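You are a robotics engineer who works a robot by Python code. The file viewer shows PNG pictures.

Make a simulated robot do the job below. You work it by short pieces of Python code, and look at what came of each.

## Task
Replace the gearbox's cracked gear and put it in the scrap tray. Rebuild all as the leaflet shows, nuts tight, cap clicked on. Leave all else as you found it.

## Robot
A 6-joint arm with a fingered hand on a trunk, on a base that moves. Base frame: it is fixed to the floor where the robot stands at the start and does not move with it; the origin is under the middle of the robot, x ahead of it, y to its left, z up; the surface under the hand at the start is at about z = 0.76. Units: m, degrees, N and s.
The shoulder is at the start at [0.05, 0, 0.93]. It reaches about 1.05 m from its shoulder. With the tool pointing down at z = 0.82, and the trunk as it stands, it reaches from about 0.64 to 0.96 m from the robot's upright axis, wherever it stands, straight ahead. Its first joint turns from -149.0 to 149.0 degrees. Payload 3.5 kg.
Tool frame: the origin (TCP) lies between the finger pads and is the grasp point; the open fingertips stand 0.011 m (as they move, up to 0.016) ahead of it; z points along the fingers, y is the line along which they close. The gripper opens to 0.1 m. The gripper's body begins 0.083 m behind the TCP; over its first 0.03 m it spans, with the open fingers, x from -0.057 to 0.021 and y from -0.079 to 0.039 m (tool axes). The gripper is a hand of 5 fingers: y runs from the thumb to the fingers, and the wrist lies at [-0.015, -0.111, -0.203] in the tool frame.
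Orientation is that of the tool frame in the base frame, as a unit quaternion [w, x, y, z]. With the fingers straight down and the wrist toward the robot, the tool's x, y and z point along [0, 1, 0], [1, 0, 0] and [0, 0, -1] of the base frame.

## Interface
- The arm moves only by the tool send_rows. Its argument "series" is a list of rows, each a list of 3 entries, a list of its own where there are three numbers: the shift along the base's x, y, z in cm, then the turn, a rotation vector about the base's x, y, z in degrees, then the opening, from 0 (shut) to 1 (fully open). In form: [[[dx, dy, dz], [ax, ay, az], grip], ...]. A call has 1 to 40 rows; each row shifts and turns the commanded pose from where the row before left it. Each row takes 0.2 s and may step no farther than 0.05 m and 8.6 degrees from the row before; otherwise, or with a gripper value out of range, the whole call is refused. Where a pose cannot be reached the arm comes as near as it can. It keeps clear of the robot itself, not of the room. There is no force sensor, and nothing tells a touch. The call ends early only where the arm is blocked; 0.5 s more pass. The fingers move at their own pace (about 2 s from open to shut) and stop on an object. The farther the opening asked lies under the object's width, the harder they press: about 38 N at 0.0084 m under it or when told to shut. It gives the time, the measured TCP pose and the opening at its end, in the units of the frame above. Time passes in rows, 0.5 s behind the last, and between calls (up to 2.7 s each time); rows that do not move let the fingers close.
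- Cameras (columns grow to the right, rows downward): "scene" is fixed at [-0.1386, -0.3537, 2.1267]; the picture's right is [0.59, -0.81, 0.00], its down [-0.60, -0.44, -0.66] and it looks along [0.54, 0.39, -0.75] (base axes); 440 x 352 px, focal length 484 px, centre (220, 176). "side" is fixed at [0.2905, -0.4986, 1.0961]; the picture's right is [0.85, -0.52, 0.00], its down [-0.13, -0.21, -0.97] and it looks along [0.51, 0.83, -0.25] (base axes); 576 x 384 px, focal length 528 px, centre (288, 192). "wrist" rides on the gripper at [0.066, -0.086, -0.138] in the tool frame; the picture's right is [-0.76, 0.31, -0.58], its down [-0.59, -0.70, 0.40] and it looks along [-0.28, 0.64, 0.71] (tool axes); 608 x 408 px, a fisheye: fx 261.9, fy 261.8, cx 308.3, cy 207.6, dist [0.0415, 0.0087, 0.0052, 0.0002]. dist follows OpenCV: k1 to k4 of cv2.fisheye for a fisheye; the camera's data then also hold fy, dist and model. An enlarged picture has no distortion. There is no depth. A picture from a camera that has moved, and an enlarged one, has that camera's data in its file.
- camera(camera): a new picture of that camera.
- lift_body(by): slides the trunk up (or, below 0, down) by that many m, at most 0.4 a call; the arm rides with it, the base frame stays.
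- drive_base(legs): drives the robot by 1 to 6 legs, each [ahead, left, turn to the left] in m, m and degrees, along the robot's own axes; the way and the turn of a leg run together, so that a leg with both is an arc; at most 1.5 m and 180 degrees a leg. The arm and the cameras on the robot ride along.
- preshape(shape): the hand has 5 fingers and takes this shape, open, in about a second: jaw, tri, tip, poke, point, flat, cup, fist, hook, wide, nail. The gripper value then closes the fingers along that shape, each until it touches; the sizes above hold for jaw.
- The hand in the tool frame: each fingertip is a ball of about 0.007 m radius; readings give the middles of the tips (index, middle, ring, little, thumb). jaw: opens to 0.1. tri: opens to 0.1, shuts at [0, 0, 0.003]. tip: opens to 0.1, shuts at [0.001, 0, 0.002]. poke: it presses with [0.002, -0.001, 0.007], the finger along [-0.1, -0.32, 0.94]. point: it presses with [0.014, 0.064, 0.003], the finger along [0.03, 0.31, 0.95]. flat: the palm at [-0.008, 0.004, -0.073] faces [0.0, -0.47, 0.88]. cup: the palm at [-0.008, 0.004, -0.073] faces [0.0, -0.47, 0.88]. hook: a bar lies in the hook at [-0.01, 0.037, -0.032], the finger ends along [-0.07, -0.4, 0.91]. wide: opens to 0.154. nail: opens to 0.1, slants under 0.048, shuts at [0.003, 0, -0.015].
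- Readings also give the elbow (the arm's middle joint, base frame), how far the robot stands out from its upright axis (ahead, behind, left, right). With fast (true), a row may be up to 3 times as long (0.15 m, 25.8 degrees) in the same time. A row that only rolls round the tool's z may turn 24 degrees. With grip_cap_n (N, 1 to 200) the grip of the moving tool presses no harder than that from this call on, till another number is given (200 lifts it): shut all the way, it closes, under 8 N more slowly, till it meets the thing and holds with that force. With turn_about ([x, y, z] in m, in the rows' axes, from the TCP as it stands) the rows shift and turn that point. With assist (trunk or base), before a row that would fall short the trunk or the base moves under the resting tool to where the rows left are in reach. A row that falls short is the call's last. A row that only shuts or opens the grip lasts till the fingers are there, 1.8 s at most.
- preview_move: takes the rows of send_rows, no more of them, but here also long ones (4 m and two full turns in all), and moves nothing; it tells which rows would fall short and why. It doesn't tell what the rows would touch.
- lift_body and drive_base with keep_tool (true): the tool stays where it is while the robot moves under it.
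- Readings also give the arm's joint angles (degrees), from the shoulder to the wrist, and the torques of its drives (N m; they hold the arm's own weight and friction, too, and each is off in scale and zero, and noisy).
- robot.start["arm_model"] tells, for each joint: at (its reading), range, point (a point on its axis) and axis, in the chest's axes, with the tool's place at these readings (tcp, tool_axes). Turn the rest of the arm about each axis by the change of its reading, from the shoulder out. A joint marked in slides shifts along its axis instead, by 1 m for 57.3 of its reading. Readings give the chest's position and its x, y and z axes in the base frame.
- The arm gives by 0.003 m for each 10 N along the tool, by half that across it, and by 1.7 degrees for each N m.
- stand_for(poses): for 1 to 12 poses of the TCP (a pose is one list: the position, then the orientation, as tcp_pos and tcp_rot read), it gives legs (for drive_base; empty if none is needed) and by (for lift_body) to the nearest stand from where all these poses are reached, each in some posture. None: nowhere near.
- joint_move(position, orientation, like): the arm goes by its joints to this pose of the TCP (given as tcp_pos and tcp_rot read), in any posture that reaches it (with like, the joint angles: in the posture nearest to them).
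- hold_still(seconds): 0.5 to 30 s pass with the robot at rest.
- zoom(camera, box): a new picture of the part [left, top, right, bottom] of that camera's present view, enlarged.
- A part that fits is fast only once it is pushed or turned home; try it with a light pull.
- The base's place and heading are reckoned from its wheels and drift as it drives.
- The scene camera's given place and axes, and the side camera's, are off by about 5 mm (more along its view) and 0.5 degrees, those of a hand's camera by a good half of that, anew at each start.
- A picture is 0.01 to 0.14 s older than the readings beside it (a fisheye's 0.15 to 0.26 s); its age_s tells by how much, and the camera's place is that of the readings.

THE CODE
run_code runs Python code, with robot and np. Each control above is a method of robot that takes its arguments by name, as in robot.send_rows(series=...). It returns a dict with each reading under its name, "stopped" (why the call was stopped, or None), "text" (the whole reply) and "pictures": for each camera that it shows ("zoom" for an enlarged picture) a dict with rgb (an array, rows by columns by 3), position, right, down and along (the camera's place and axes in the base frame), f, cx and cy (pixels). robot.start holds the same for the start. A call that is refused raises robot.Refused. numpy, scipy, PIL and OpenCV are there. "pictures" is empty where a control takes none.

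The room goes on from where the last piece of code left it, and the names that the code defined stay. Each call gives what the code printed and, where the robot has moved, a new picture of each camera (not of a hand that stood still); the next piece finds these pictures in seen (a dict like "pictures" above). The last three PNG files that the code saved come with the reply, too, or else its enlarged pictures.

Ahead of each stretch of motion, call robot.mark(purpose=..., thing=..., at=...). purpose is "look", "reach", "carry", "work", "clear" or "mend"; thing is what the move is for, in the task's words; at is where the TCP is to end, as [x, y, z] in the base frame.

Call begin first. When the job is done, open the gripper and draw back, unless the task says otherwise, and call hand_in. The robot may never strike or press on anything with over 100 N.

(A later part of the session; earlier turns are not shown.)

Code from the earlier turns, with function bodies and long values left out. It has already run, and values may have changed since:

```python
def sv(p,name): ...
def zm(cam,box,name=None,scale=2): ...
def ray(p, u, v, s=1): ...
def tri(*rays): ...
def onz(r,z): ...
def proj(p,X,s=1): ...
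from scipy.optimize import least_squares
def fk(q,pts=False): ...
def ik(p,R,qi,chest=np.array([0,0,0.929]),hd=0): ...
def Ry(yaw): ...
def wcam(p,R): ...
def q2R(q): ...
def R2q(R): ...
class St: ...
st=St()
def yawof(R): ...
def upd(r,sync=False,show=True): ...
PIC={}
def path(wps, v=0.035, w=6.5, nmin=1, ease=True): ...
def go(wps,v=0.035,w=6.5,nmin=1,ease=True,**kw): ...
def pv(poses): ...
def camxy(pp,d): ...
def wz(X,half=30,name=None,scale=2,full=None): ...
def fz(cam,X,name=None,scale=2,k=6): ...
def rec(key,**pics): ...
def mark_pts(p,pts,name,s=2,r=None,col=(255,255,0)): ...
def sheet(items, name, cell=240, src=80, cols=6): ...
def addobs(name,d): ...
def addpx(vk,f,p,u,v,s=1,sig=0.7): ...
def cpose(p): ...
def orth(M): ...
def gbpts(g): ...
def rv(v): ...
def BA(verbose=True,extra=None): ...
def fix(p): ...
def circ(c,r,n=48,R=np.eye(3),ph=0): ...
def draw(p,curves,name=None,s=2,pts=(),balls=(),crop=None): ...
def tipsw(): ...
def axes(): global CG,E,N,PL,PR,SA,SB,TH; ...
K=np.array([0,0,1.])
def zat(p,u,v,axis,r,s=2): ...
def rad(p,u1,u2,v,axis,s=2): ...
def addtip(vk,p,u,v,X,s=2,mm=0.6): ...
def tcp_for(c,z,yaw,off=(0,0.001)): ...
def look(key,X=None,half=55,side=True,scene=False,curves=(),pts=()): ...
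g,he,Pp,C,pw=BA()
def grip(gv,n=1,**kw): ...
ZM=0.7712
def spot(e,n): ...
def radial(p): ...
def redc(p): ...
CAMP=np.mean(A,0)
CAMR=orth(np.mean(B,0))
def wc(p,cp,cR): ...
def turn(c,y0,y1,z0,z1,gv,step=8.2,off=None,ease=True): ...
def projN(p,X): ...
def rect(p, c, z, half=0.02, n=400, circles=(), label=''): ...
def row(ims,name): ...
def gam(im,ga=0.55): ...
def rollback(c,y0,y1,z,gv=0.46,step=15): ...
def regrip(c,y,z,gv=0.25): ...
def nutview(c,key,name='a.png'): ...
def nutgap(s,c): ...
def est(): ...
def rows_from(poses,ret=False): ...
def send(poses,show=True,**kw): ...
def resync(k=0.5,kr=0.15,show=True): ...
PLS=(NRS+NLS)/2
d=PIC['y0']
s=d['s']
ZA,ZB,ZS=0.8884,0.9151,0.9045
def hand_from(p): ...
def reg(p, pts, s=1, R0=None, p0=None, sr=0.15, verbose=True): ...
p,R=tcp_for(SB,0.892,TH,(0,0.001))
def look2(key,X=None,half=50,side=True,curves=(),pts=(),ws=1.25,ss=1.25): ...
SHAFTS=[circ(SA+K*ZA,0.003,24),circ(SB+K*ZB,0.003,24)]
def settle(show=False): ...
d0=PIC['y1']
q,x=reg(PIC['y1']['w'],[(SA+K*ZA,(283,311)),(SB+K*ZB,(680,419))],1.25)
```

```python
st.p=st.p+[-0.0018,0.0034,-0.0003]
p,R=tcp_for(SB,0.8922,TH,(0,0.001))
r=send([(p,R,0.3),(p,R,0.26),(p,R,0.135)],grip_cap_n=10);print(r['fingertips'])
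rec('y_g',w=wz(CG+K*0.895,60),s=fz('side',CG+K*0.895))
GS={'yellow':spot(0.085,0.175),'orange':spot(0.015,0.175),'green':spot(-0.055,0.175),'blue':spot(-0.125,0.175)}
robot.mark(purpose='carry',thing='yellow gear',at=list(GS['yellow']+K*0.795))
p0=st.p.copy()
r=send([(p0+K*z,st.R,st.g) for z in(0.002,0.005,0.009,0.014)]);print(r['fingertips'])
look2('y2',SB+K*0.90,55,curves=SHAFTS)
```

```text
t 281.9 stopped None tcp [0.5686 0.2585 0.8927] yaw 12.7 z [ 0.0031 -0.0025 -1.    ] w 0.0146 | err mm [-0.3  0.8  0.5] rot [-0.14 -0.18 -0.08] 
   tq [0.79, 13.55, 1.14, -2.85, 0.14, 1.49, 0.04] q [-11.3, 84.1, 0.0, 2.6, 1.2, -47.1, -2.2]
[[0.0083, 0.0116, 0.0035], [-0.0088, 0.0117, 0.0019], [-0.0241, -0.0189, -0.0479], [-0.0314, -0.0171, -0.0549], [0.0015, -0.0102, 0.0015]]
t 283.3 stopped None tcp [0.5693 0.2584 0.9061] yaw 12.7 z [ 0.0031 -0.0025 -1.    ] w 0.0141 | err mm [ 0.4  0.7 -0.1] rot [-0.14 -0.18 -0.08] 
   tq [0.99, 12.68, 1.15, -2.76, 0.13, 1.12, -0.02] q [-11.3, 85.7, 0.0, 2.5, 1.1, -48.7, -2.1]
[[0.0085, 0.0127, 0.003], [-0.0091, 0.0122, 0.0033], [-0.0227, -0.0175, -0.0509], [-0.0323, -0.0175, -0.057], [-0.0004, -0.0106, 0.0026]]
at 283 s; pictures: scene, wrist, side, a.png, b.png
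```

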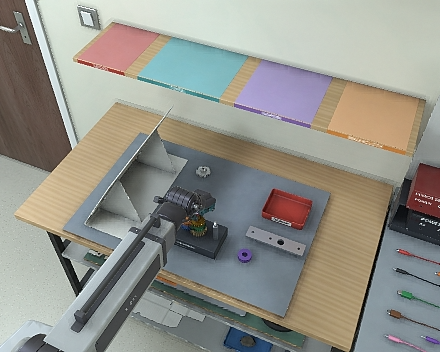

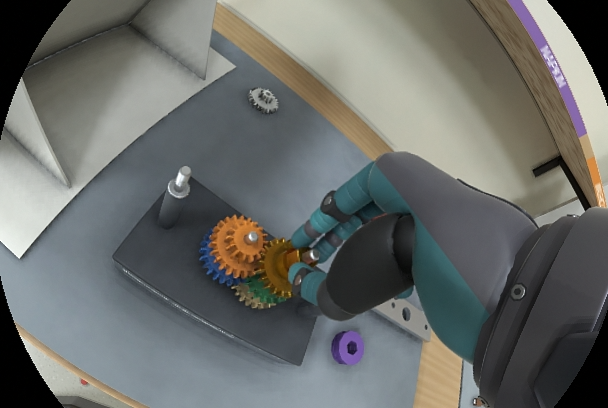

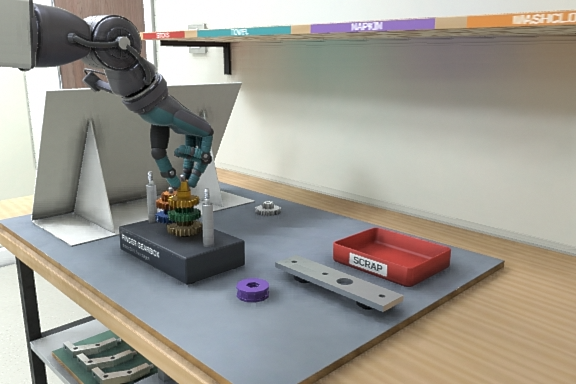

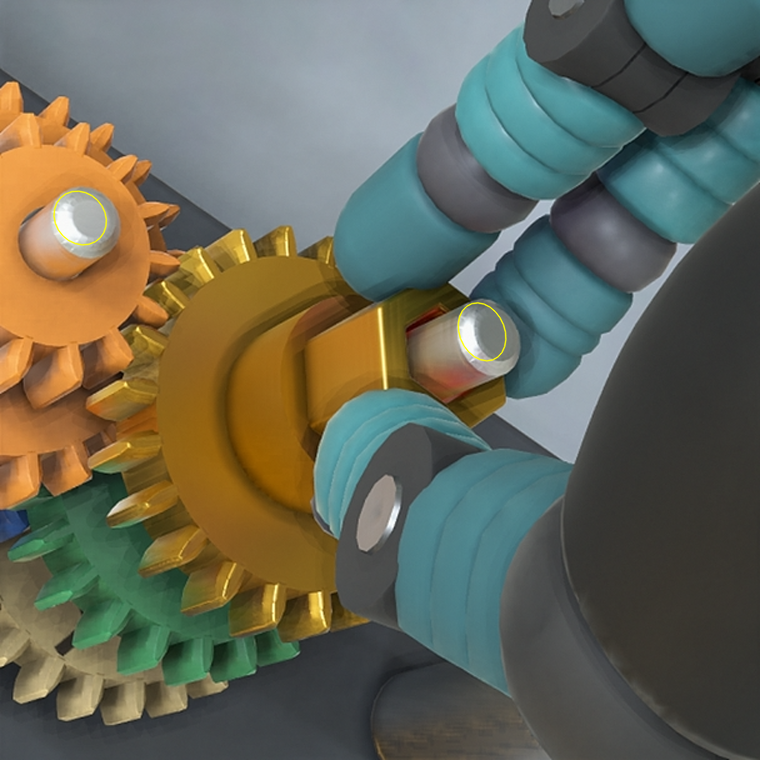

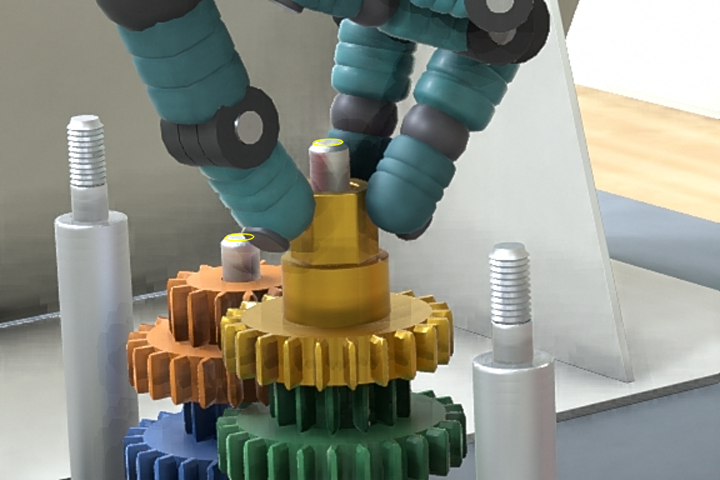

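```python
d=PIC['y_g'];tw=[d['cp']+d['cR']@t for t in d['tips']]
draw(d['s'],[],'a.png',balls=[tw[0],tw[1],tw[4]],s=2,crop=(200,100,1000,650))
draw(wc(d['w'],d['cp'],d['cR']),SHAFTS,'b.png',balls=[tw[0],tw[1],tw[4]],s=1.25)
```

```text
at 283 s; pictures: a.png, b.png
```

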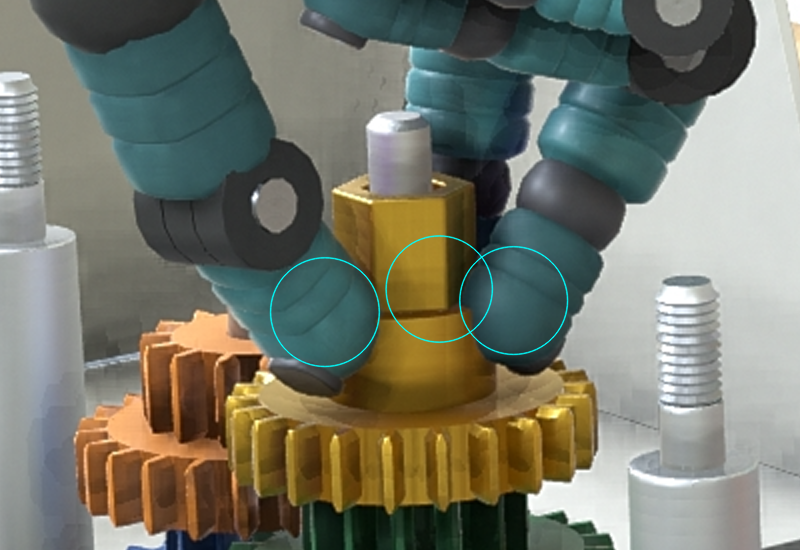

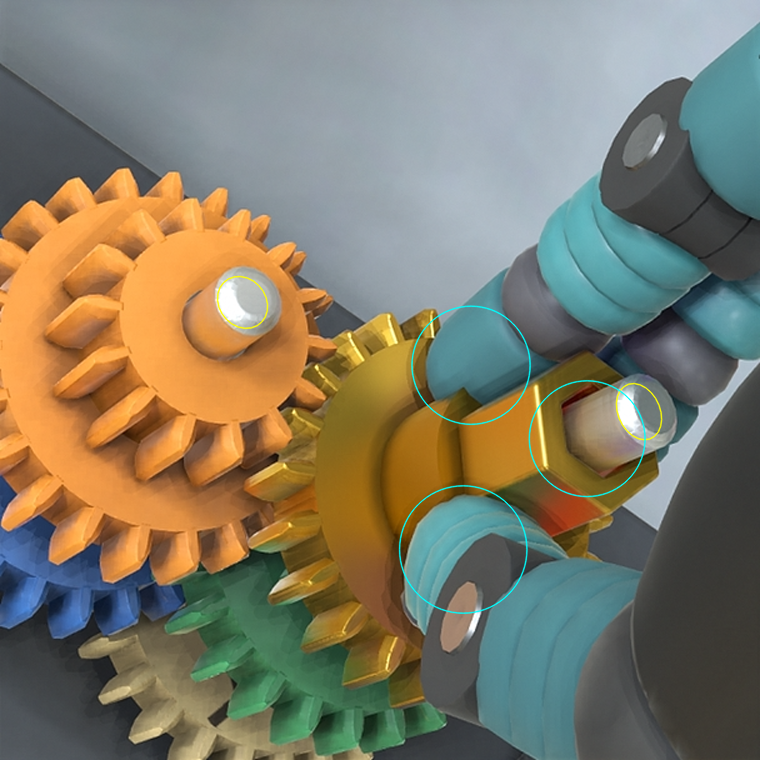

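```python
robot.mark(purpose='mend',thing='yellow gear',at=[SB[0],SB[1],0.877])
p,R=tcp_for(SB,0.8768,TH,(0,0.0005))
r=send([(st.p,R,0.3),(st.p,R,0.45),(st.p-K*0.002,R,0.56),(st.p-K*0.006,R,0.58),(p+K*0.015,R,0.58),(p+K*0.007,R,0.58),(p+K*0.002,R,0.58),(p,R,0.56),(p,R,0.38)],grip_cap_n=12);print(r['fingertips'])
rec('y_g',w=wz(CG+K*0.885,60),s=fz('side',CG+K*0.885))
GS['yellow']=PLS+E*0.06
robot.mark(purpose='carry',thing='yellow gear',at=list(GS['yellow']+K*0.804))
p0=st.p.copy()
r=send([(p0+K*z,st.R,st.g) for z in(0.002,0.005,0.009,0.014)]);print(r['fingertips'])
look2('y2',SB+K*0.89,55,curves=SHAFTS)
```

```text
t 287.9 stopped None tcp [0.5702 0.259  0.878 ] yaw 12.7 z [ 0.0031 -0.0025 -1.    ] w 0.0486 | err mm [0.8 1.2 1.2] rot [-0.14 -0.18 -0.08] 
   tq [0.8, 12.52, 1.23, -4.23, 0.26, 0.92, 0.01] q [-11.3, 82.6, 0.0, 2.7, 1.1, -45.6, -2.1]
[[0.0087, 0.0347, 0.0044], [-0.009, 0.0279, 0.0031], [-0.0237, -0.0171, -0.0419], [-0.0328, -0.016, -0.0501], [-0.0004, -0.0265, 0.0028]]
t 289.2 stopped None tcp [0.5681 0.2576 0.8901] yaw 12.7 z [ 0.0003 -0.0028 -1.    ] w 0.0429 | err mm [-1.3 -0.2 -0.7] rot [-0.16 -0.02 -0.08] 
   tq [-0.16, 14.66, 1.28, -2.06, 0.42, 1.94, 0.09] q [-11.3, 83.9, 0.0, 2.6, 1.1, -47.0, -2.1]
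[[0.0076, 0.031, 0.004], [-0.0087, 0.0249, 0.0033], [-0.0229, -0.0194, -0.0544], [-0.0301, -0.0174, -0.0613], [0.0011, -0.0228, 0.0025]]
at 289 s; pictures: scene, wrist, side, a.png, b.png
```

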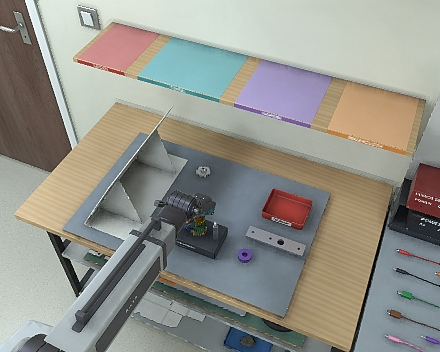

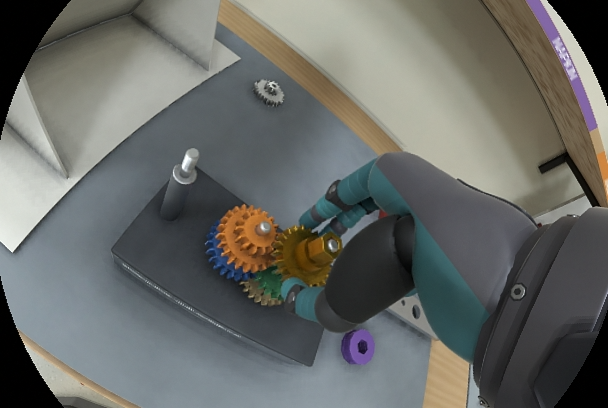

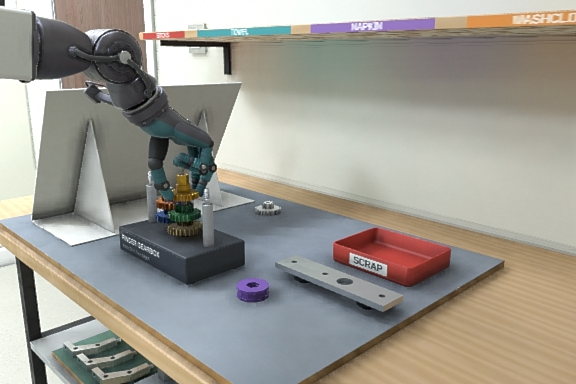

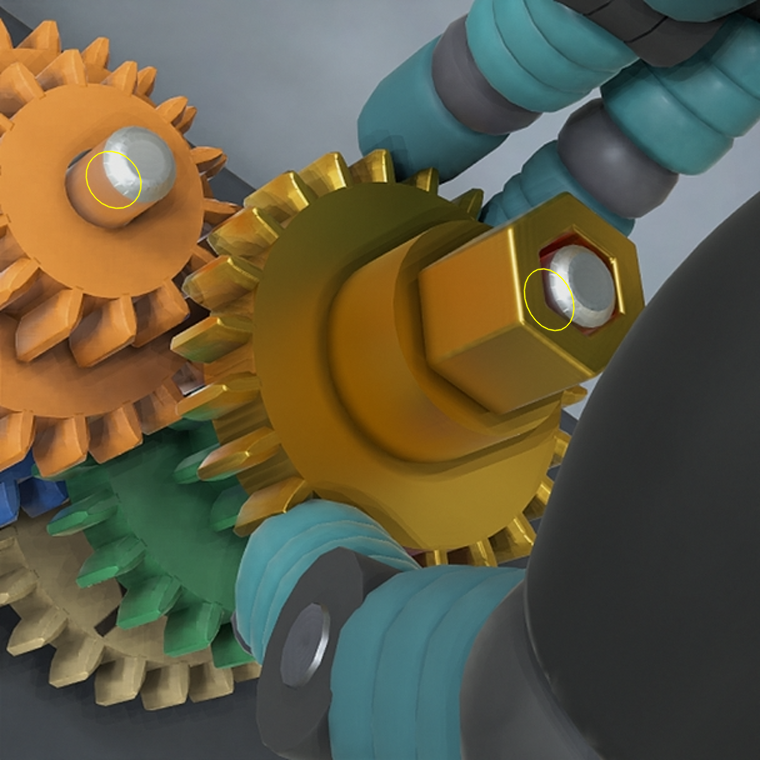

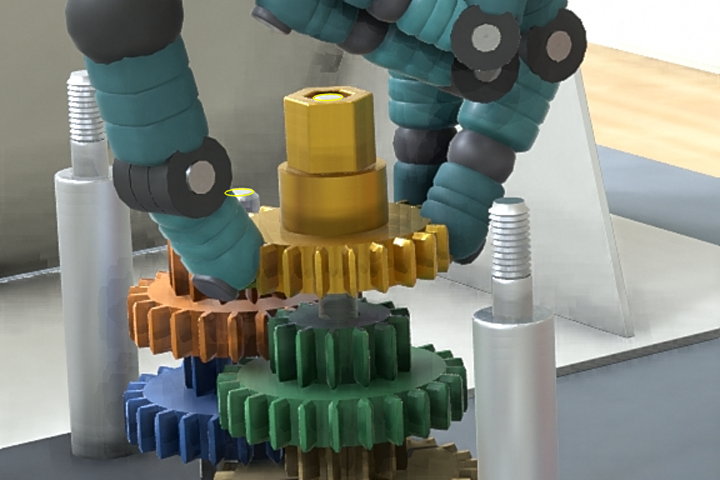

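```python
d=PIC['y_g'];tw=[d['cp']+d['cR']@t for t in d['tips']]
draw(wc(d['w'],d['cp'],d['cR']),SHAFTS,'c.png',balls=[tw[0],tw[1],tw[4]],s=1.25)
settle(True);print(st.r['fingertips'])
w=wz(SB+K*0.89,55);s=fz('side',SB+K*0.89);tw=tipsw()
draw(wc(w,st.p,st.R),SHAFTS,'a.png',balls=[tw[0],tw[1],tw[4]],s=1.25)
fz('scene',SB+K*0.89,'b.png')
```

```text
t 289.7 stopped None tcp [0.5681 0.2576 0.89  ] yaw 12.7 z [ 0.0003 -0.0028 -1.    ] w 0.0429 | err mm [-1.3 -0.2 -0.8] rot [-0.16 -0.02 -0.08] 
   tq [-0.15, 14.69, 1.3, -2.21, 0.38, 1.99, 0.08] q [-11.3, 83.9, 0.0, 2.6, 1.1, -47.0, -2.1]
[[0.0076, 0.031, 0.004], [-0.0087, 0.0249, 0.0033], [-0.0229, -0.0194, -0.0544], [-0.0301, -0.0174, -0.0613], [0.0011, -0.0228, 0.0025]]
at 290 s; pictures: scene, wrist, side, c.png, a.png, b.png
```

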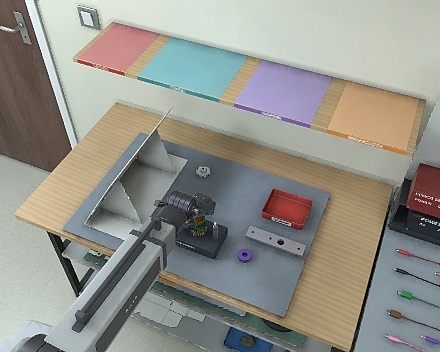

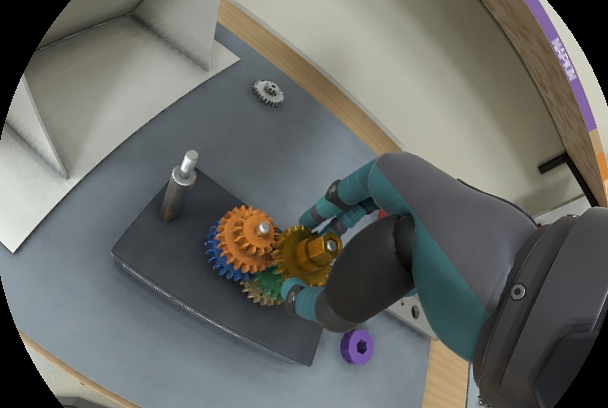

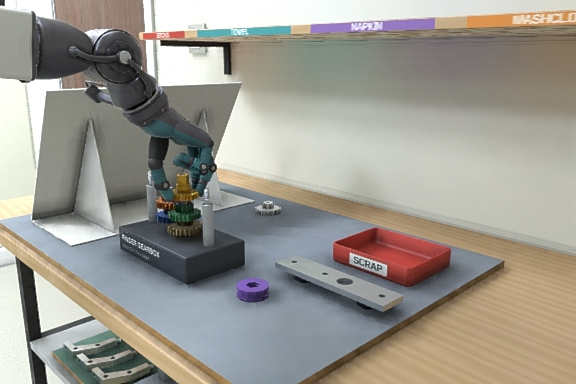

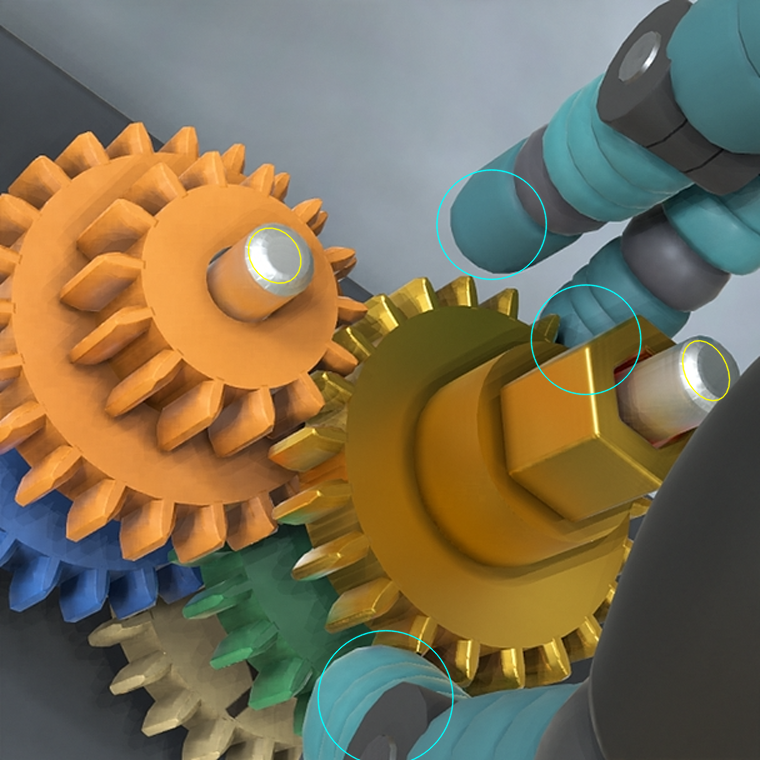

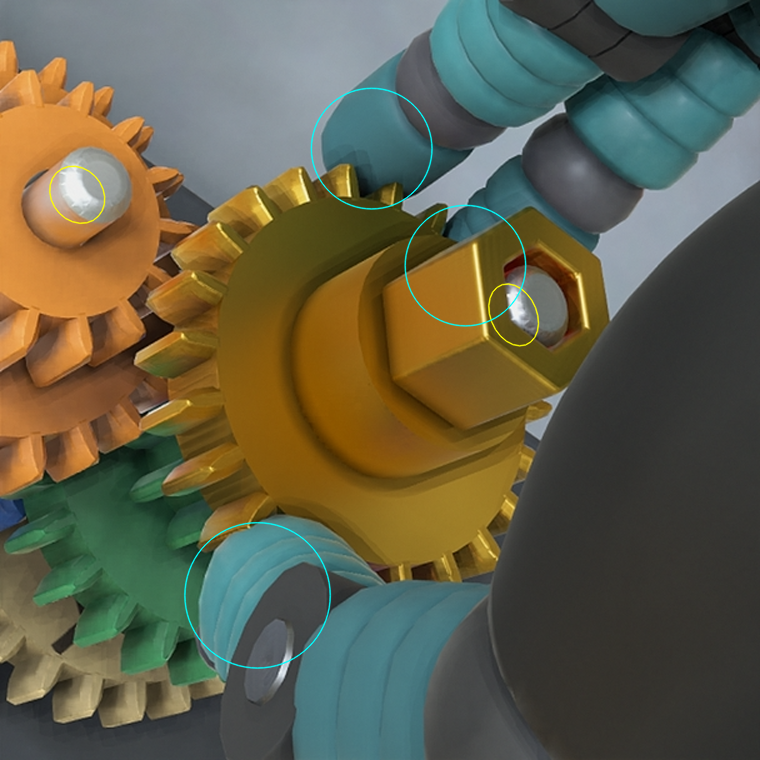

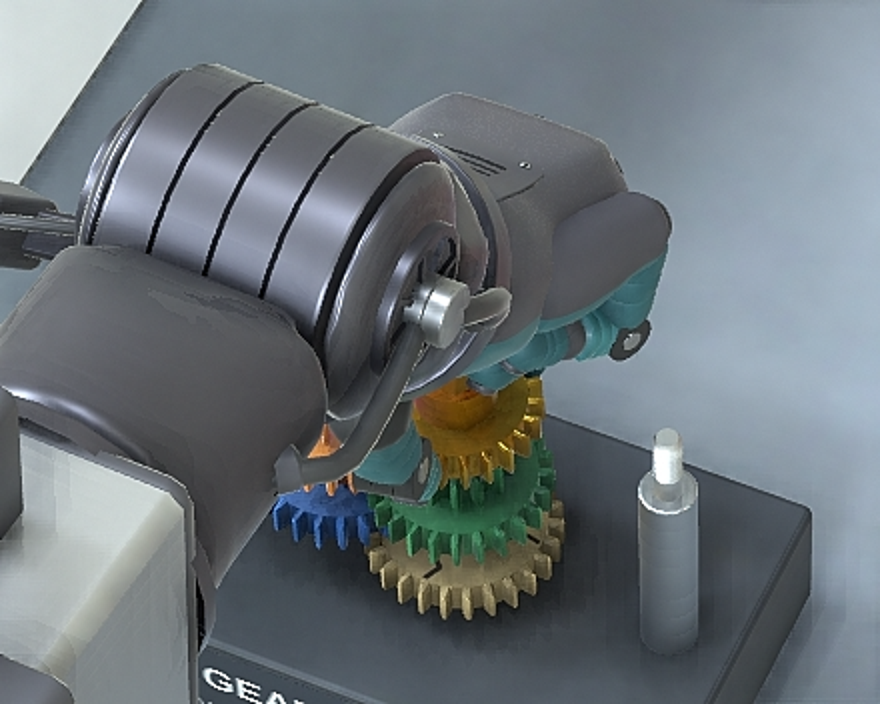

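```python
def tp(r=None):
    t=np.array((r or st.r)['fingertips'])*1000;return 'w %.1f idx %s mid %s th %s'%((r or st.r)['width']*1000,t[0].round(1),t[1].round(1),t[4].round(1))
robot.mark(purpose='mend',thing='yellow gear',at=[SB[0],SB[1],0.877])
p,R=tcp_for(SB,0.877,TH,(0,0.0005))
r=send([(p+K*0.009,R,st.g),(p+K*0.004,R,st.g),(p+K*0.001,R,st.g),(p,R,st.g),(p,R,0.52)],show=False);print(tp())
settle();print(tp())
r=grip(0.45,show=False);print(tp())
r=grip(0.40,show=False);print(tp())
settle(True);print(tp())
w=wz(SB+K*0.88,55);tw=tipsw()
draw(wc(w,st.p,st.R),SHAFTS,'a.png',balls=[tw[0],tw[1],tw[4]],s=1.25)
```

```text
w 54.2 idx [ 7.5 35.   4.6] mid [-9.2 31.8  3. ] th [  1.3 -33.3   3.5]
w 55.5 idx [ 7.7 32.4  3.7] mid [-9.7 32.7  4. ] th [  0.2 -34.3   3.4]
w 41.9 idx [ 8.9 29.1  4.2] mid [-8.5 24.4  2.8] th [  0.5 -27.4   3.2]
w 40.6 idx [ 8.9 29.1  4.2] mid [-9.3 25.4  3.5] th [  0.2 -29.2   2.2]
t 295.2 stopped None tcp [0.5698 0.26   0.8789] yaw 12.7 z [ 0.0031 -0.0025 -1.    ] w 0.0409 | err mm [0.4 2.2 1.9] rot [-0.14 -0.18 -0.08] 
   tq [0.47, 13.34, 1.19, -4.05, 0.24, 1.28, 0.01] q [-11.4, 82.7, 0.0, 2.7, 1.1, -45.6, -2.1]
w 40.9 idx [ 7.8 29.   4.4] mid [-7.9 24.6  3.1] th [  0.  -27.5   3.1]
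at 295 s; pictures: scene, wrist, side, a.png
```

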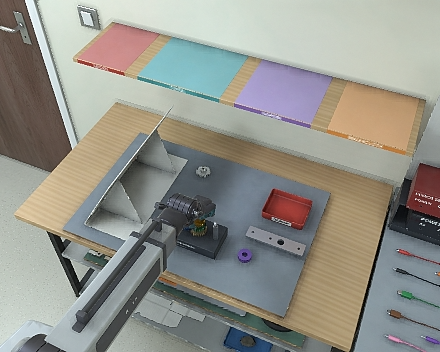

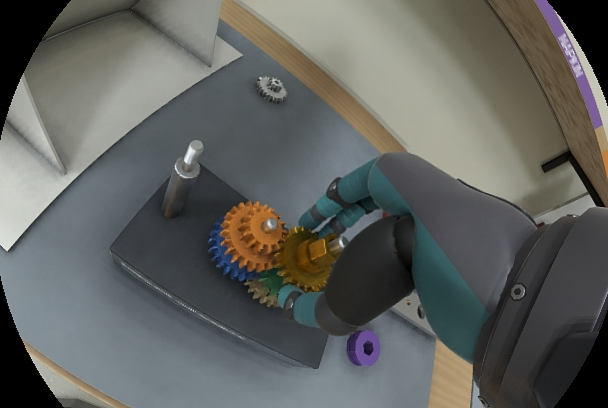

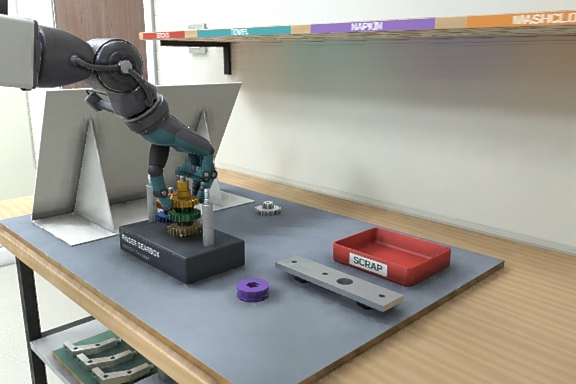

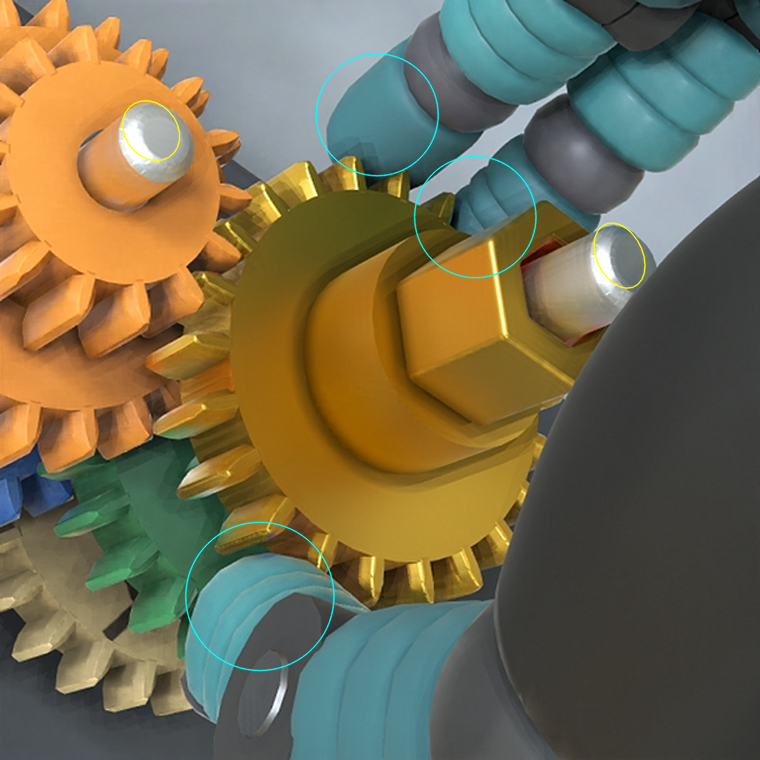

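```python
r=grip(0.36,show=False);print(tp(),r['joint torques'])
settle();print(tp(),st.r['joint torques'])
settle();print(tp(),st.r['joint torques'])
w=wz(SB+K*0.875+N*0.02,25);tw=tipsw()
draw(wc(w,st.p,st.R),SHAFTS,'a.png',balls=[tw[0],tw[1],tw[4]],s=1.25)
s=fz('side',SB+K*0.88);draw(s,[],'b.png',balls=[tw[0],tw[1],tw[4]],s=1.5)
```

```text
w 39.6 idx [ 9.2 29.6  4.9] mid [-8.7 25.3  4.9] th [  0.  -27.5   3.1] [0.65, 13.44, 1.31, -3.87, 0.14, 1.26, 0.01]
w 39.6 idx [ 9.2 29.6  4.9] mid [-8.7 25.3  4.9] th [  0.  -27.5   3.1] [1.0, 13.29, 1.18, -3.85, 0.16, 1.24, 0.02]
w 39.6 idx [ 9.2 29.6  4.9] mid [-8.7 25.3  4.9] th [  0.  -27.5   3.1] [0.94, 13.39, 1.24, -3.73, 0.17, 1.24, 0.0]
at 297 s; pictures: scene, wrist, side, a.png, b.png
```

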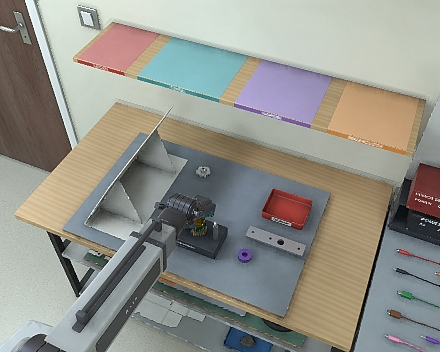

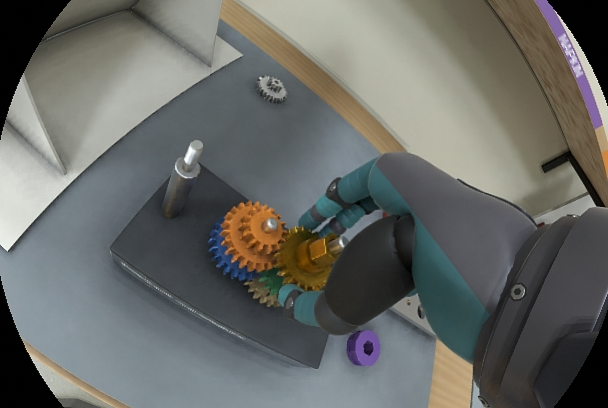

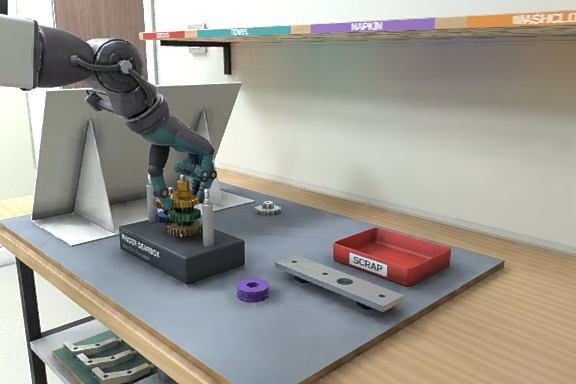

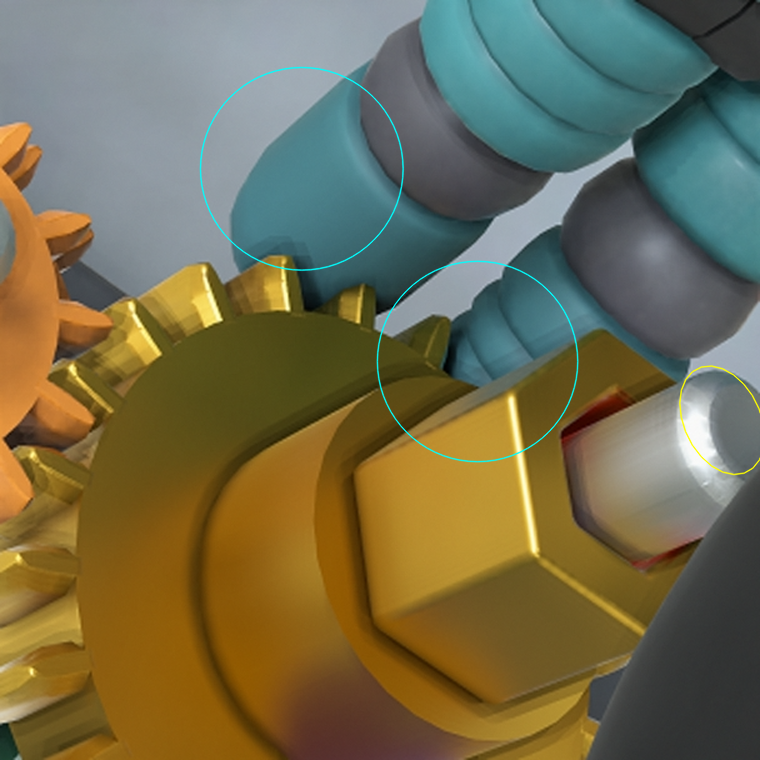

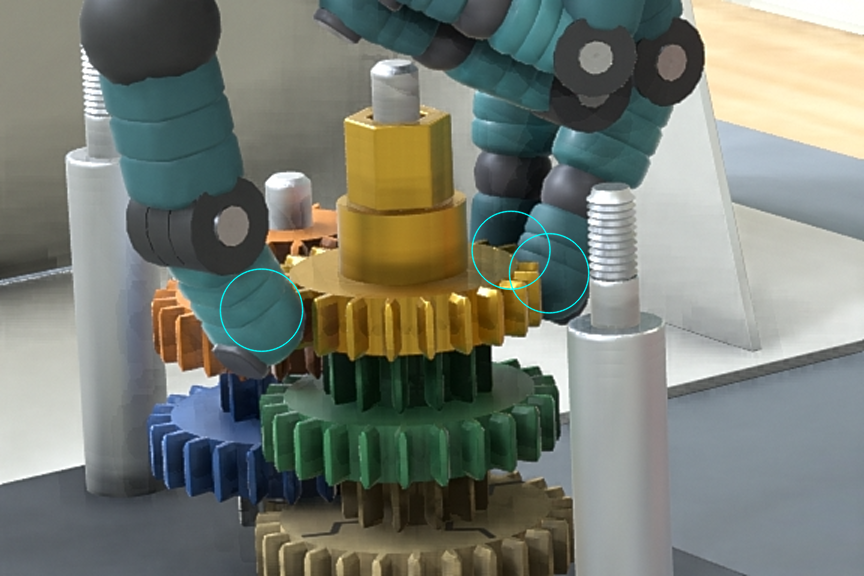

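```python
robot.mark(purpose='carry',thing='yellow gear',at=list(GS['yellow']+K*0.804))
p0=st.p.copy()
r=send([(p0+K*z,st.R,st.g) for z in(0.002,0.006,0.012,0.02,0.029,0.037,0.042)]);print(tp())
look2('y3',st.p,55,curves=SHAFTS)
```

```text
t 298.6 stopped None tcp [0.5695 0.2593 0.9181] yaw 12.7 z [ 0.0003 -0.0028 -1.    ] w 0.0396 | err mm [ 0.1  1.5 -0.9] rot [-0.16 -0.02 -0.08] 
   tq [1.3, 13.52, 1.27, -2.15, 0.03, 1.26, 0.0] q [-11.3, 87.2, 0.0, 2.5, 1.0, -50.2, -2.0]
w 39.6 idx [ 9.6 28.1  4.4] mid [-8.7 25.3  4.9] th [  0.3 -27.5   2.5]
at 299 s; pictures: scene, wrist, side, a.png, b.png
```

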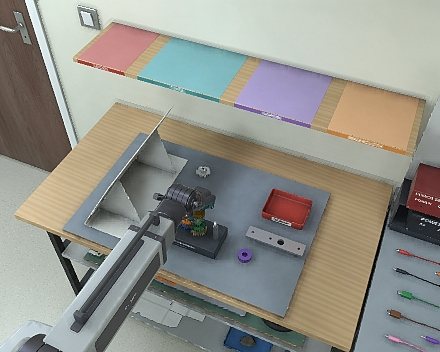

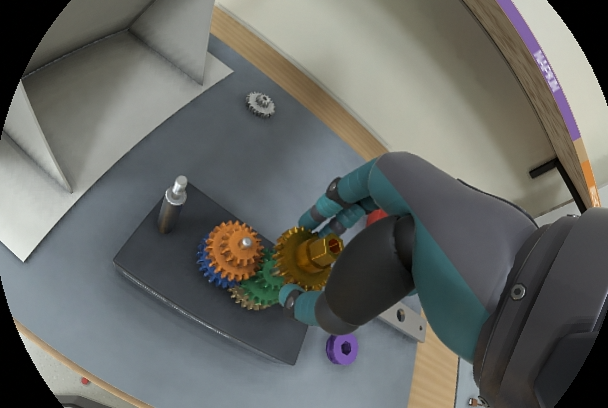

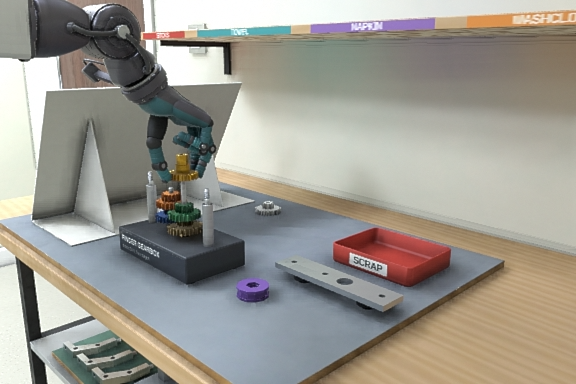

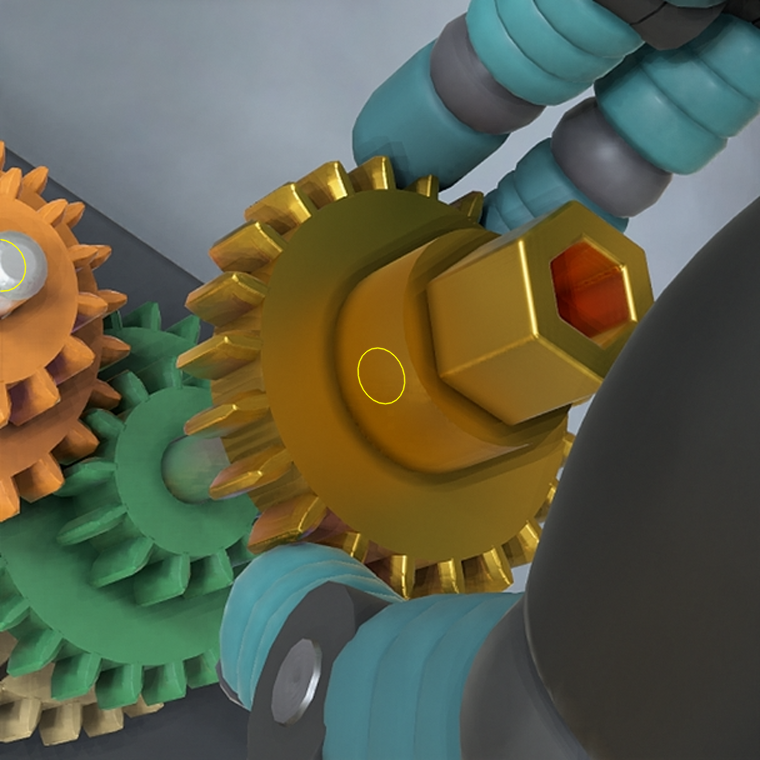

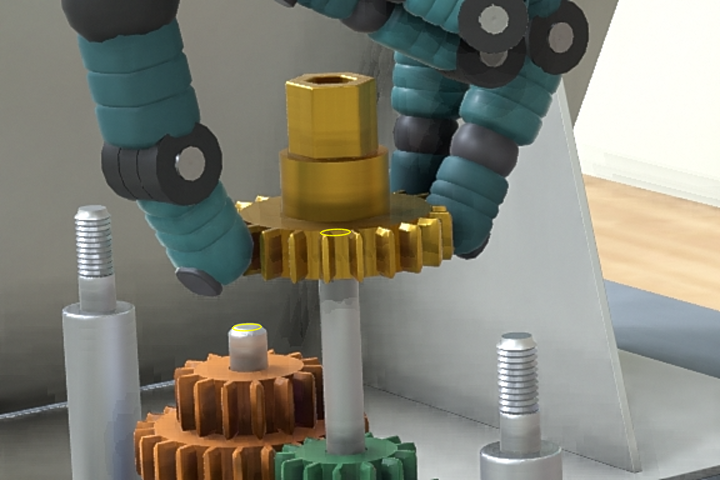

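```python
gv=st.g;R=Ry(TH);ZPT=ZM+0.024
r=send([(st.p+K*z,R,gv) for z in(0.005,0.012)],show=False)
p,R=tcp_for(GS['yellow'],ZPT+0.0095+0.001,TH,(0,0))
ps=path([(spot(-0.03,0.01)+K*0.945,R,gv),(spot(-0.13,0.055)+K*0.945,R,gv),(p+K*0.10+E*0.003,R,gv),(p+K*0.025,R,gv),(p+K*0.005,R,gv),(p,R,gv)],v=0.03)
r=send(ps);print(tp())
look2('y_dn',st.p,55,curves=[circ(GS['yellow']+K*ZPT,0.0237)])
```

```text
t 302.4 stopped None tcp [0.6944 0.1028 0.8073] yaw 12.7 z [ 0.0003 -0.0028 -1.    ] w 0.0384 | err mm [2.  1.2 1.6] rot [-0.16 -0.02 -0.08] 
   tq [1.37, 16.73, 1.25, -7.35, 0.33, 1.09, 0.02] q [4.8, 77.8, 0.0, 10.0, 15.4, -43.1, -25.7]
w 38.4 idx [ 7.9 28.1  3.3] mid [-8.7 25.3  4.9] th [  0.9 -26.1   3. ]
at 302 s; pictures: scene, wrist, side, a.png, b.png
```

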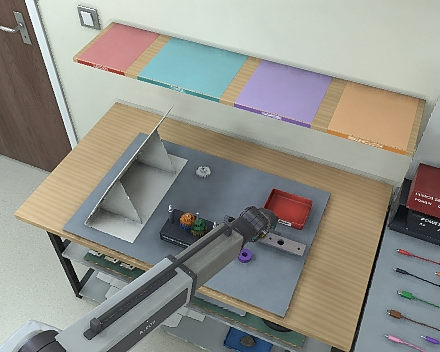

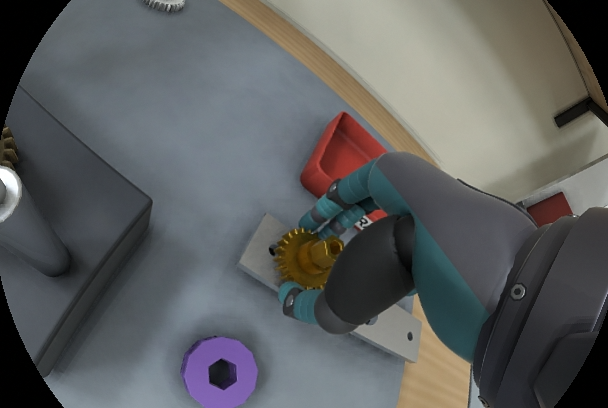

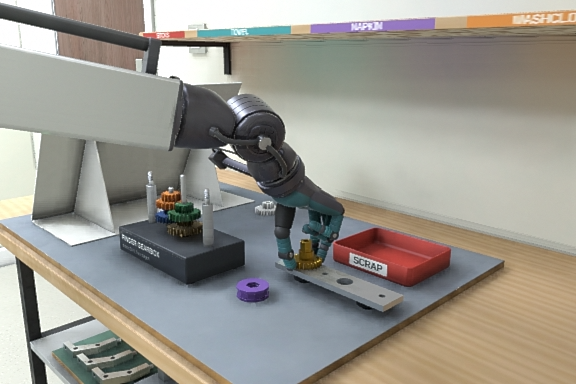

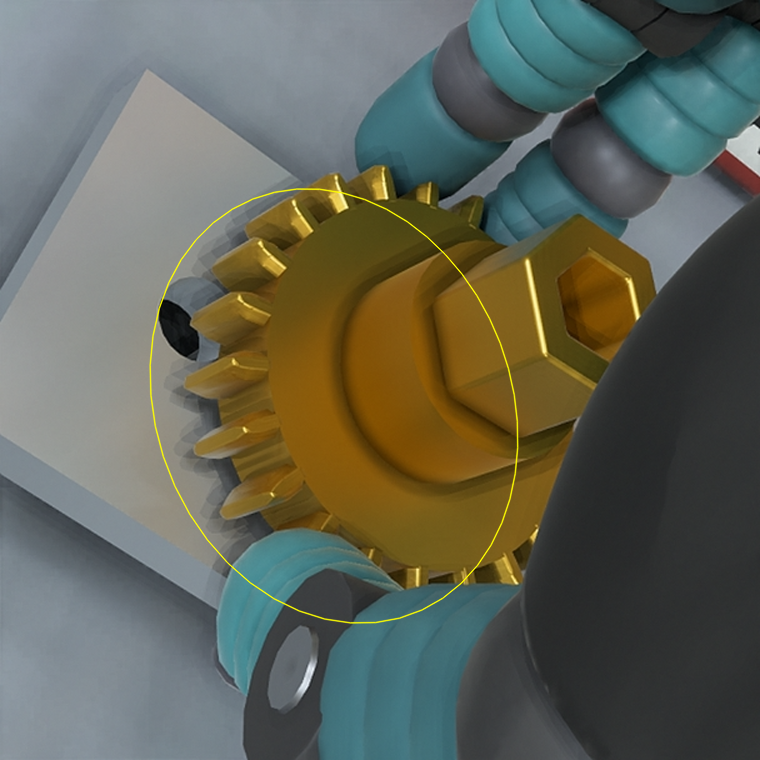

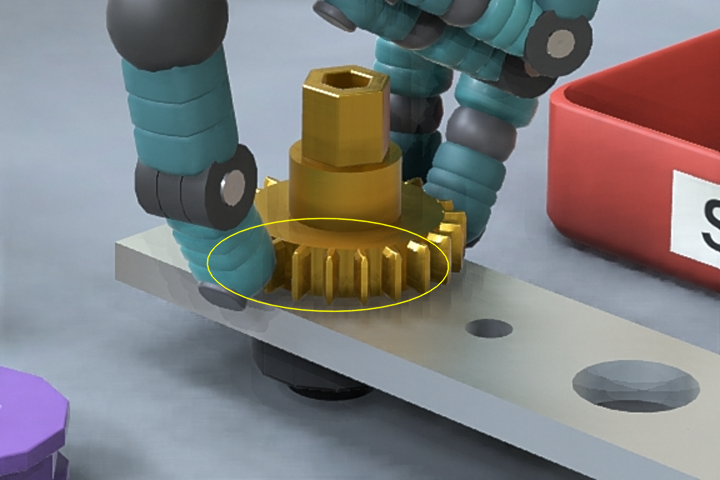

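```python
robot.mark(purpose='carry',thing='yellow gear',at=list(st.p-N*0.003-K*0.0015))
p1=st.p-N*0.003;p2=p1-K*0.0015
r=send([(p1,st.R,st.g),(p2,st.R,st.g)],show=False)
robot.mark(purpose='clear',thing='yellow gear',at=list(st.p+K*0.05))
r=send([(p2,st.R,0.46),(p2,st.R,0.56)]);settle()
YP=dict(p=st.p.copy(),R=st.R.copy())
rec('y_rel',w=wz(st.p,55),s=fz('side',st.p))
q=wc(PIC['y_rel']['w'],st.p,st.R)
row([rect(q,GS['yellow'],ZPT+0.010,0.035,450,circles=[0.0194],label='yellow top'),rect(q,GS['yellow'],ZPT,0.045,450,label='plate top')],'c.png')
p,R=tcp_for(SA,0.91,TH,(0,0.001))
robot.mark(purpose='reach',thing='orange gear',at=[SA[0],SA[1],0.88])
ps=path([(st.p+K*0.05,R,0.56),(st.p+K*0.125+E*0.03-N*0.015,R,0.5),(spot(-0.05,0.015)+K*0.955,R,0.46),(p+K*0.028,R,0.44),(p,R,0.44)],v=0.04)
r=send(ps,show=False);settle(True)
look2('o0',CG+K*0.885,60,curves=SHAFTS)
```

```text
t 304.7 stopped None tcp [0.6903 0.1012 0.8043] yaw 12.7 z [ 0.0031 -0.0025 -1.    ] w 0.0561 | err mm [0.8 0.3 0.1] rot [-0.14 -0.18 -0.08] 
   tq [1.04, 15.77, 1.32, -6.54, 0.32, 0.86, 0.03] q [4.9, 77.5, 0.0, 9.8, 15.5, -42.9, -25.9]
t 308.5 stopped None tcp [0.5614 0.2938 0.9099] yaw 12.7 z [ 0.0031 -0.0025 -1.    ] w 0.0451 | err mm [ 0.5  1.  -0.1] rot [-0.14 -0.18 -0.08] 
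   tq [1.11, 13.27, 1.17, -3.1, 0.06, 0.98, 0.01] q [-15.3, 86.1, 0.0, 2.5, -2.1, -49.1, 3.3]
at 309 s; pictures: scene, wrist, side, c.png, a.png, b.png
```

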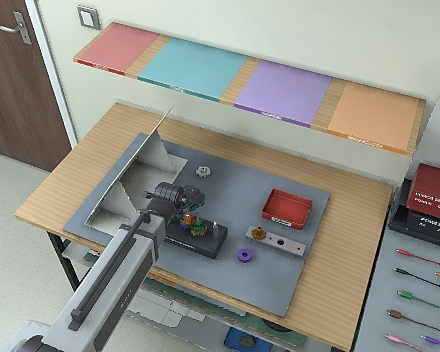

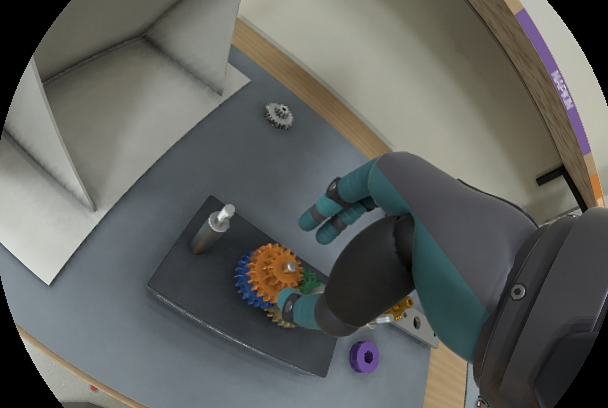

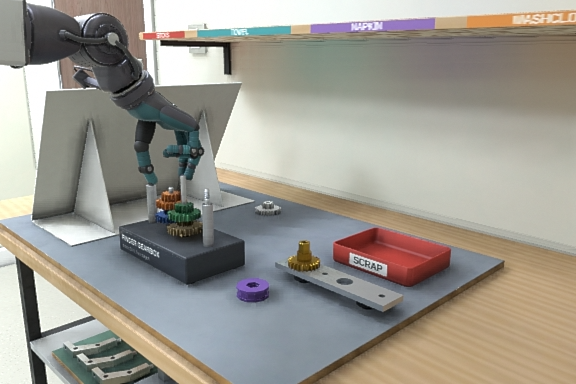

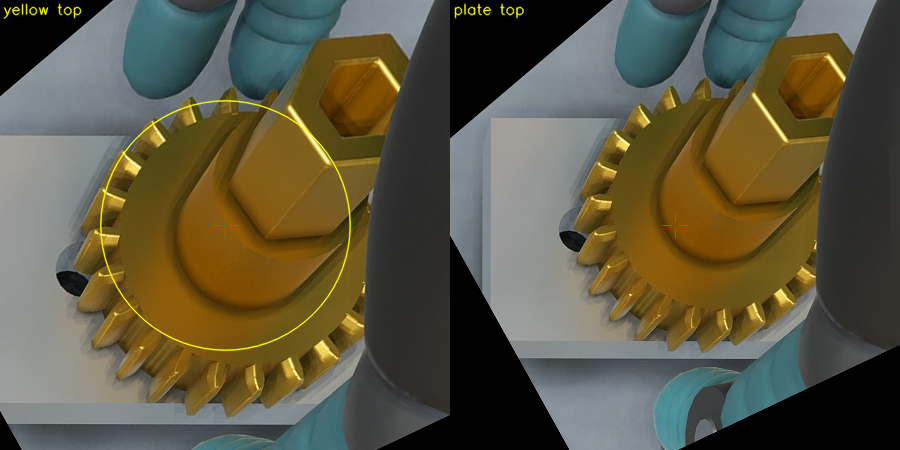

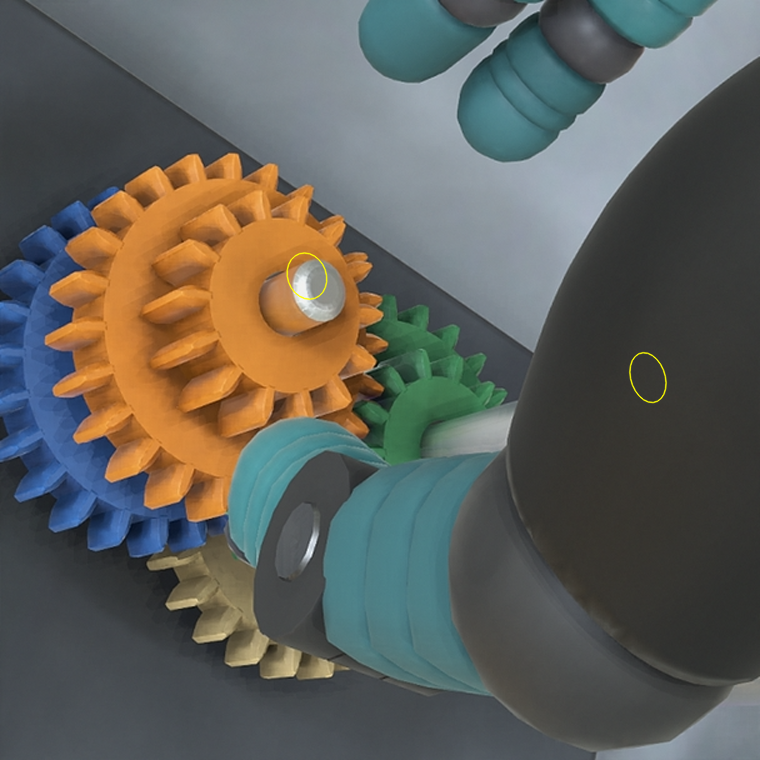

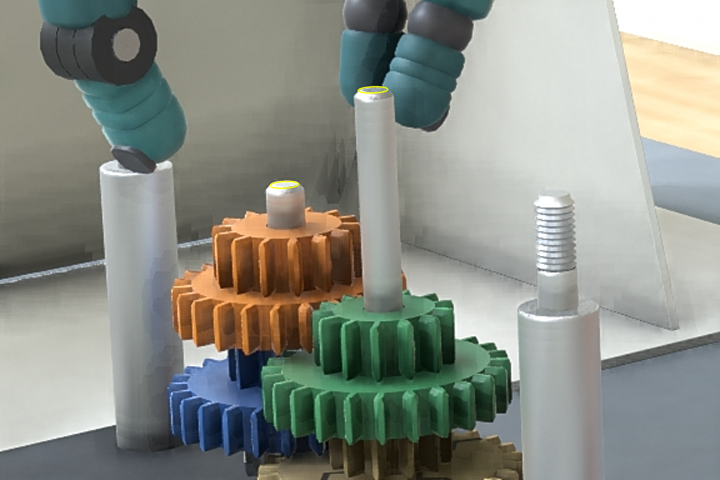

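```python
q,x=reg(PIC['o0']['w'],[(SA+K*ZA,(322,289))],1.25)
st.p=st.p+np.array([x[0],x[1],0])*0.7
YA=TH+30;JOFF=(-0.0025,0.001)
p,R=tcp_for(SA,0.942,YA,JOFF)
r=go([(p,R,0.7)],v=0.02,w=8,show=False)
upd(robot.preshape(shape='jaw'));st.g=1.0
print(st.r['fingertips'])
p,R=tcp_for(SA,0.895,YA,JOFF)
r=send([(st.p,R,0.7),(st.p,R,0.5)]+[(a,b,0.42) for a,b,c in path([(p,R,0.42)],v=0.014)],show=False);settle(True);print(st.r['fingertips'])
look2('o1',CG+K*0.885,65,curves=SHAFTS,ss=1.5)
```

```text
hand - cmd mm [-0.14  2.67 -0.15] rot [0.01 0.   0.  ] res [-0.1 -0.1]
t 311.1 stopped None tcp [0.5594 0.293  0.941 ] yaw 42.7 z [ 0.0008  0.0018 -1.    ] w 0.0994 | err mm [-0.1 -1.2 -1. ] rot [ 0.11 -0.05 -0.03] 
   tq [1.01, 13.62, 1.21, -2.03, 0.5, 0.87, 0.0] q [-9.3, 89.6, 0.0, 3.6, 22.8, -59.5, -39.9]
[[0.0068, 0.055, 0.0], [-0.0108, 0.0567, 0.0035], [-0.0282, 0.0531, 0.002], [-0.0429, 0.0442, -0.0164], [-0.0004, -0.0579, 0.0025]]
t 315.5 stopped None tcp [0.5589 0.2918 0.8949] yaw 42.7 z [ 0.0008  0.0018 -1.    ] w 0.0427 | err mm [-0.6 -2.4 -0.1] rot [ 0.11 -0.05 -0.03] 
   tq [1.13, 13.45, 1.18, -3.95, 0.48, 0.72, -0.03] q [-9.4, 84.7, 0.0, 3.7, 24.0, -54.9, -42.1]
[[0.0055, 0.0277, 0.0042], [-0.0114, 0.0283, 0.0034], [-0.0282, 0.0293, 0.0003], [-0.0435, 0.0282, -0.012], [-0.0003, -0.0291, 0.0031]]
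at 315 s; pictures: scene, wrist, side, a.png, b.png
```

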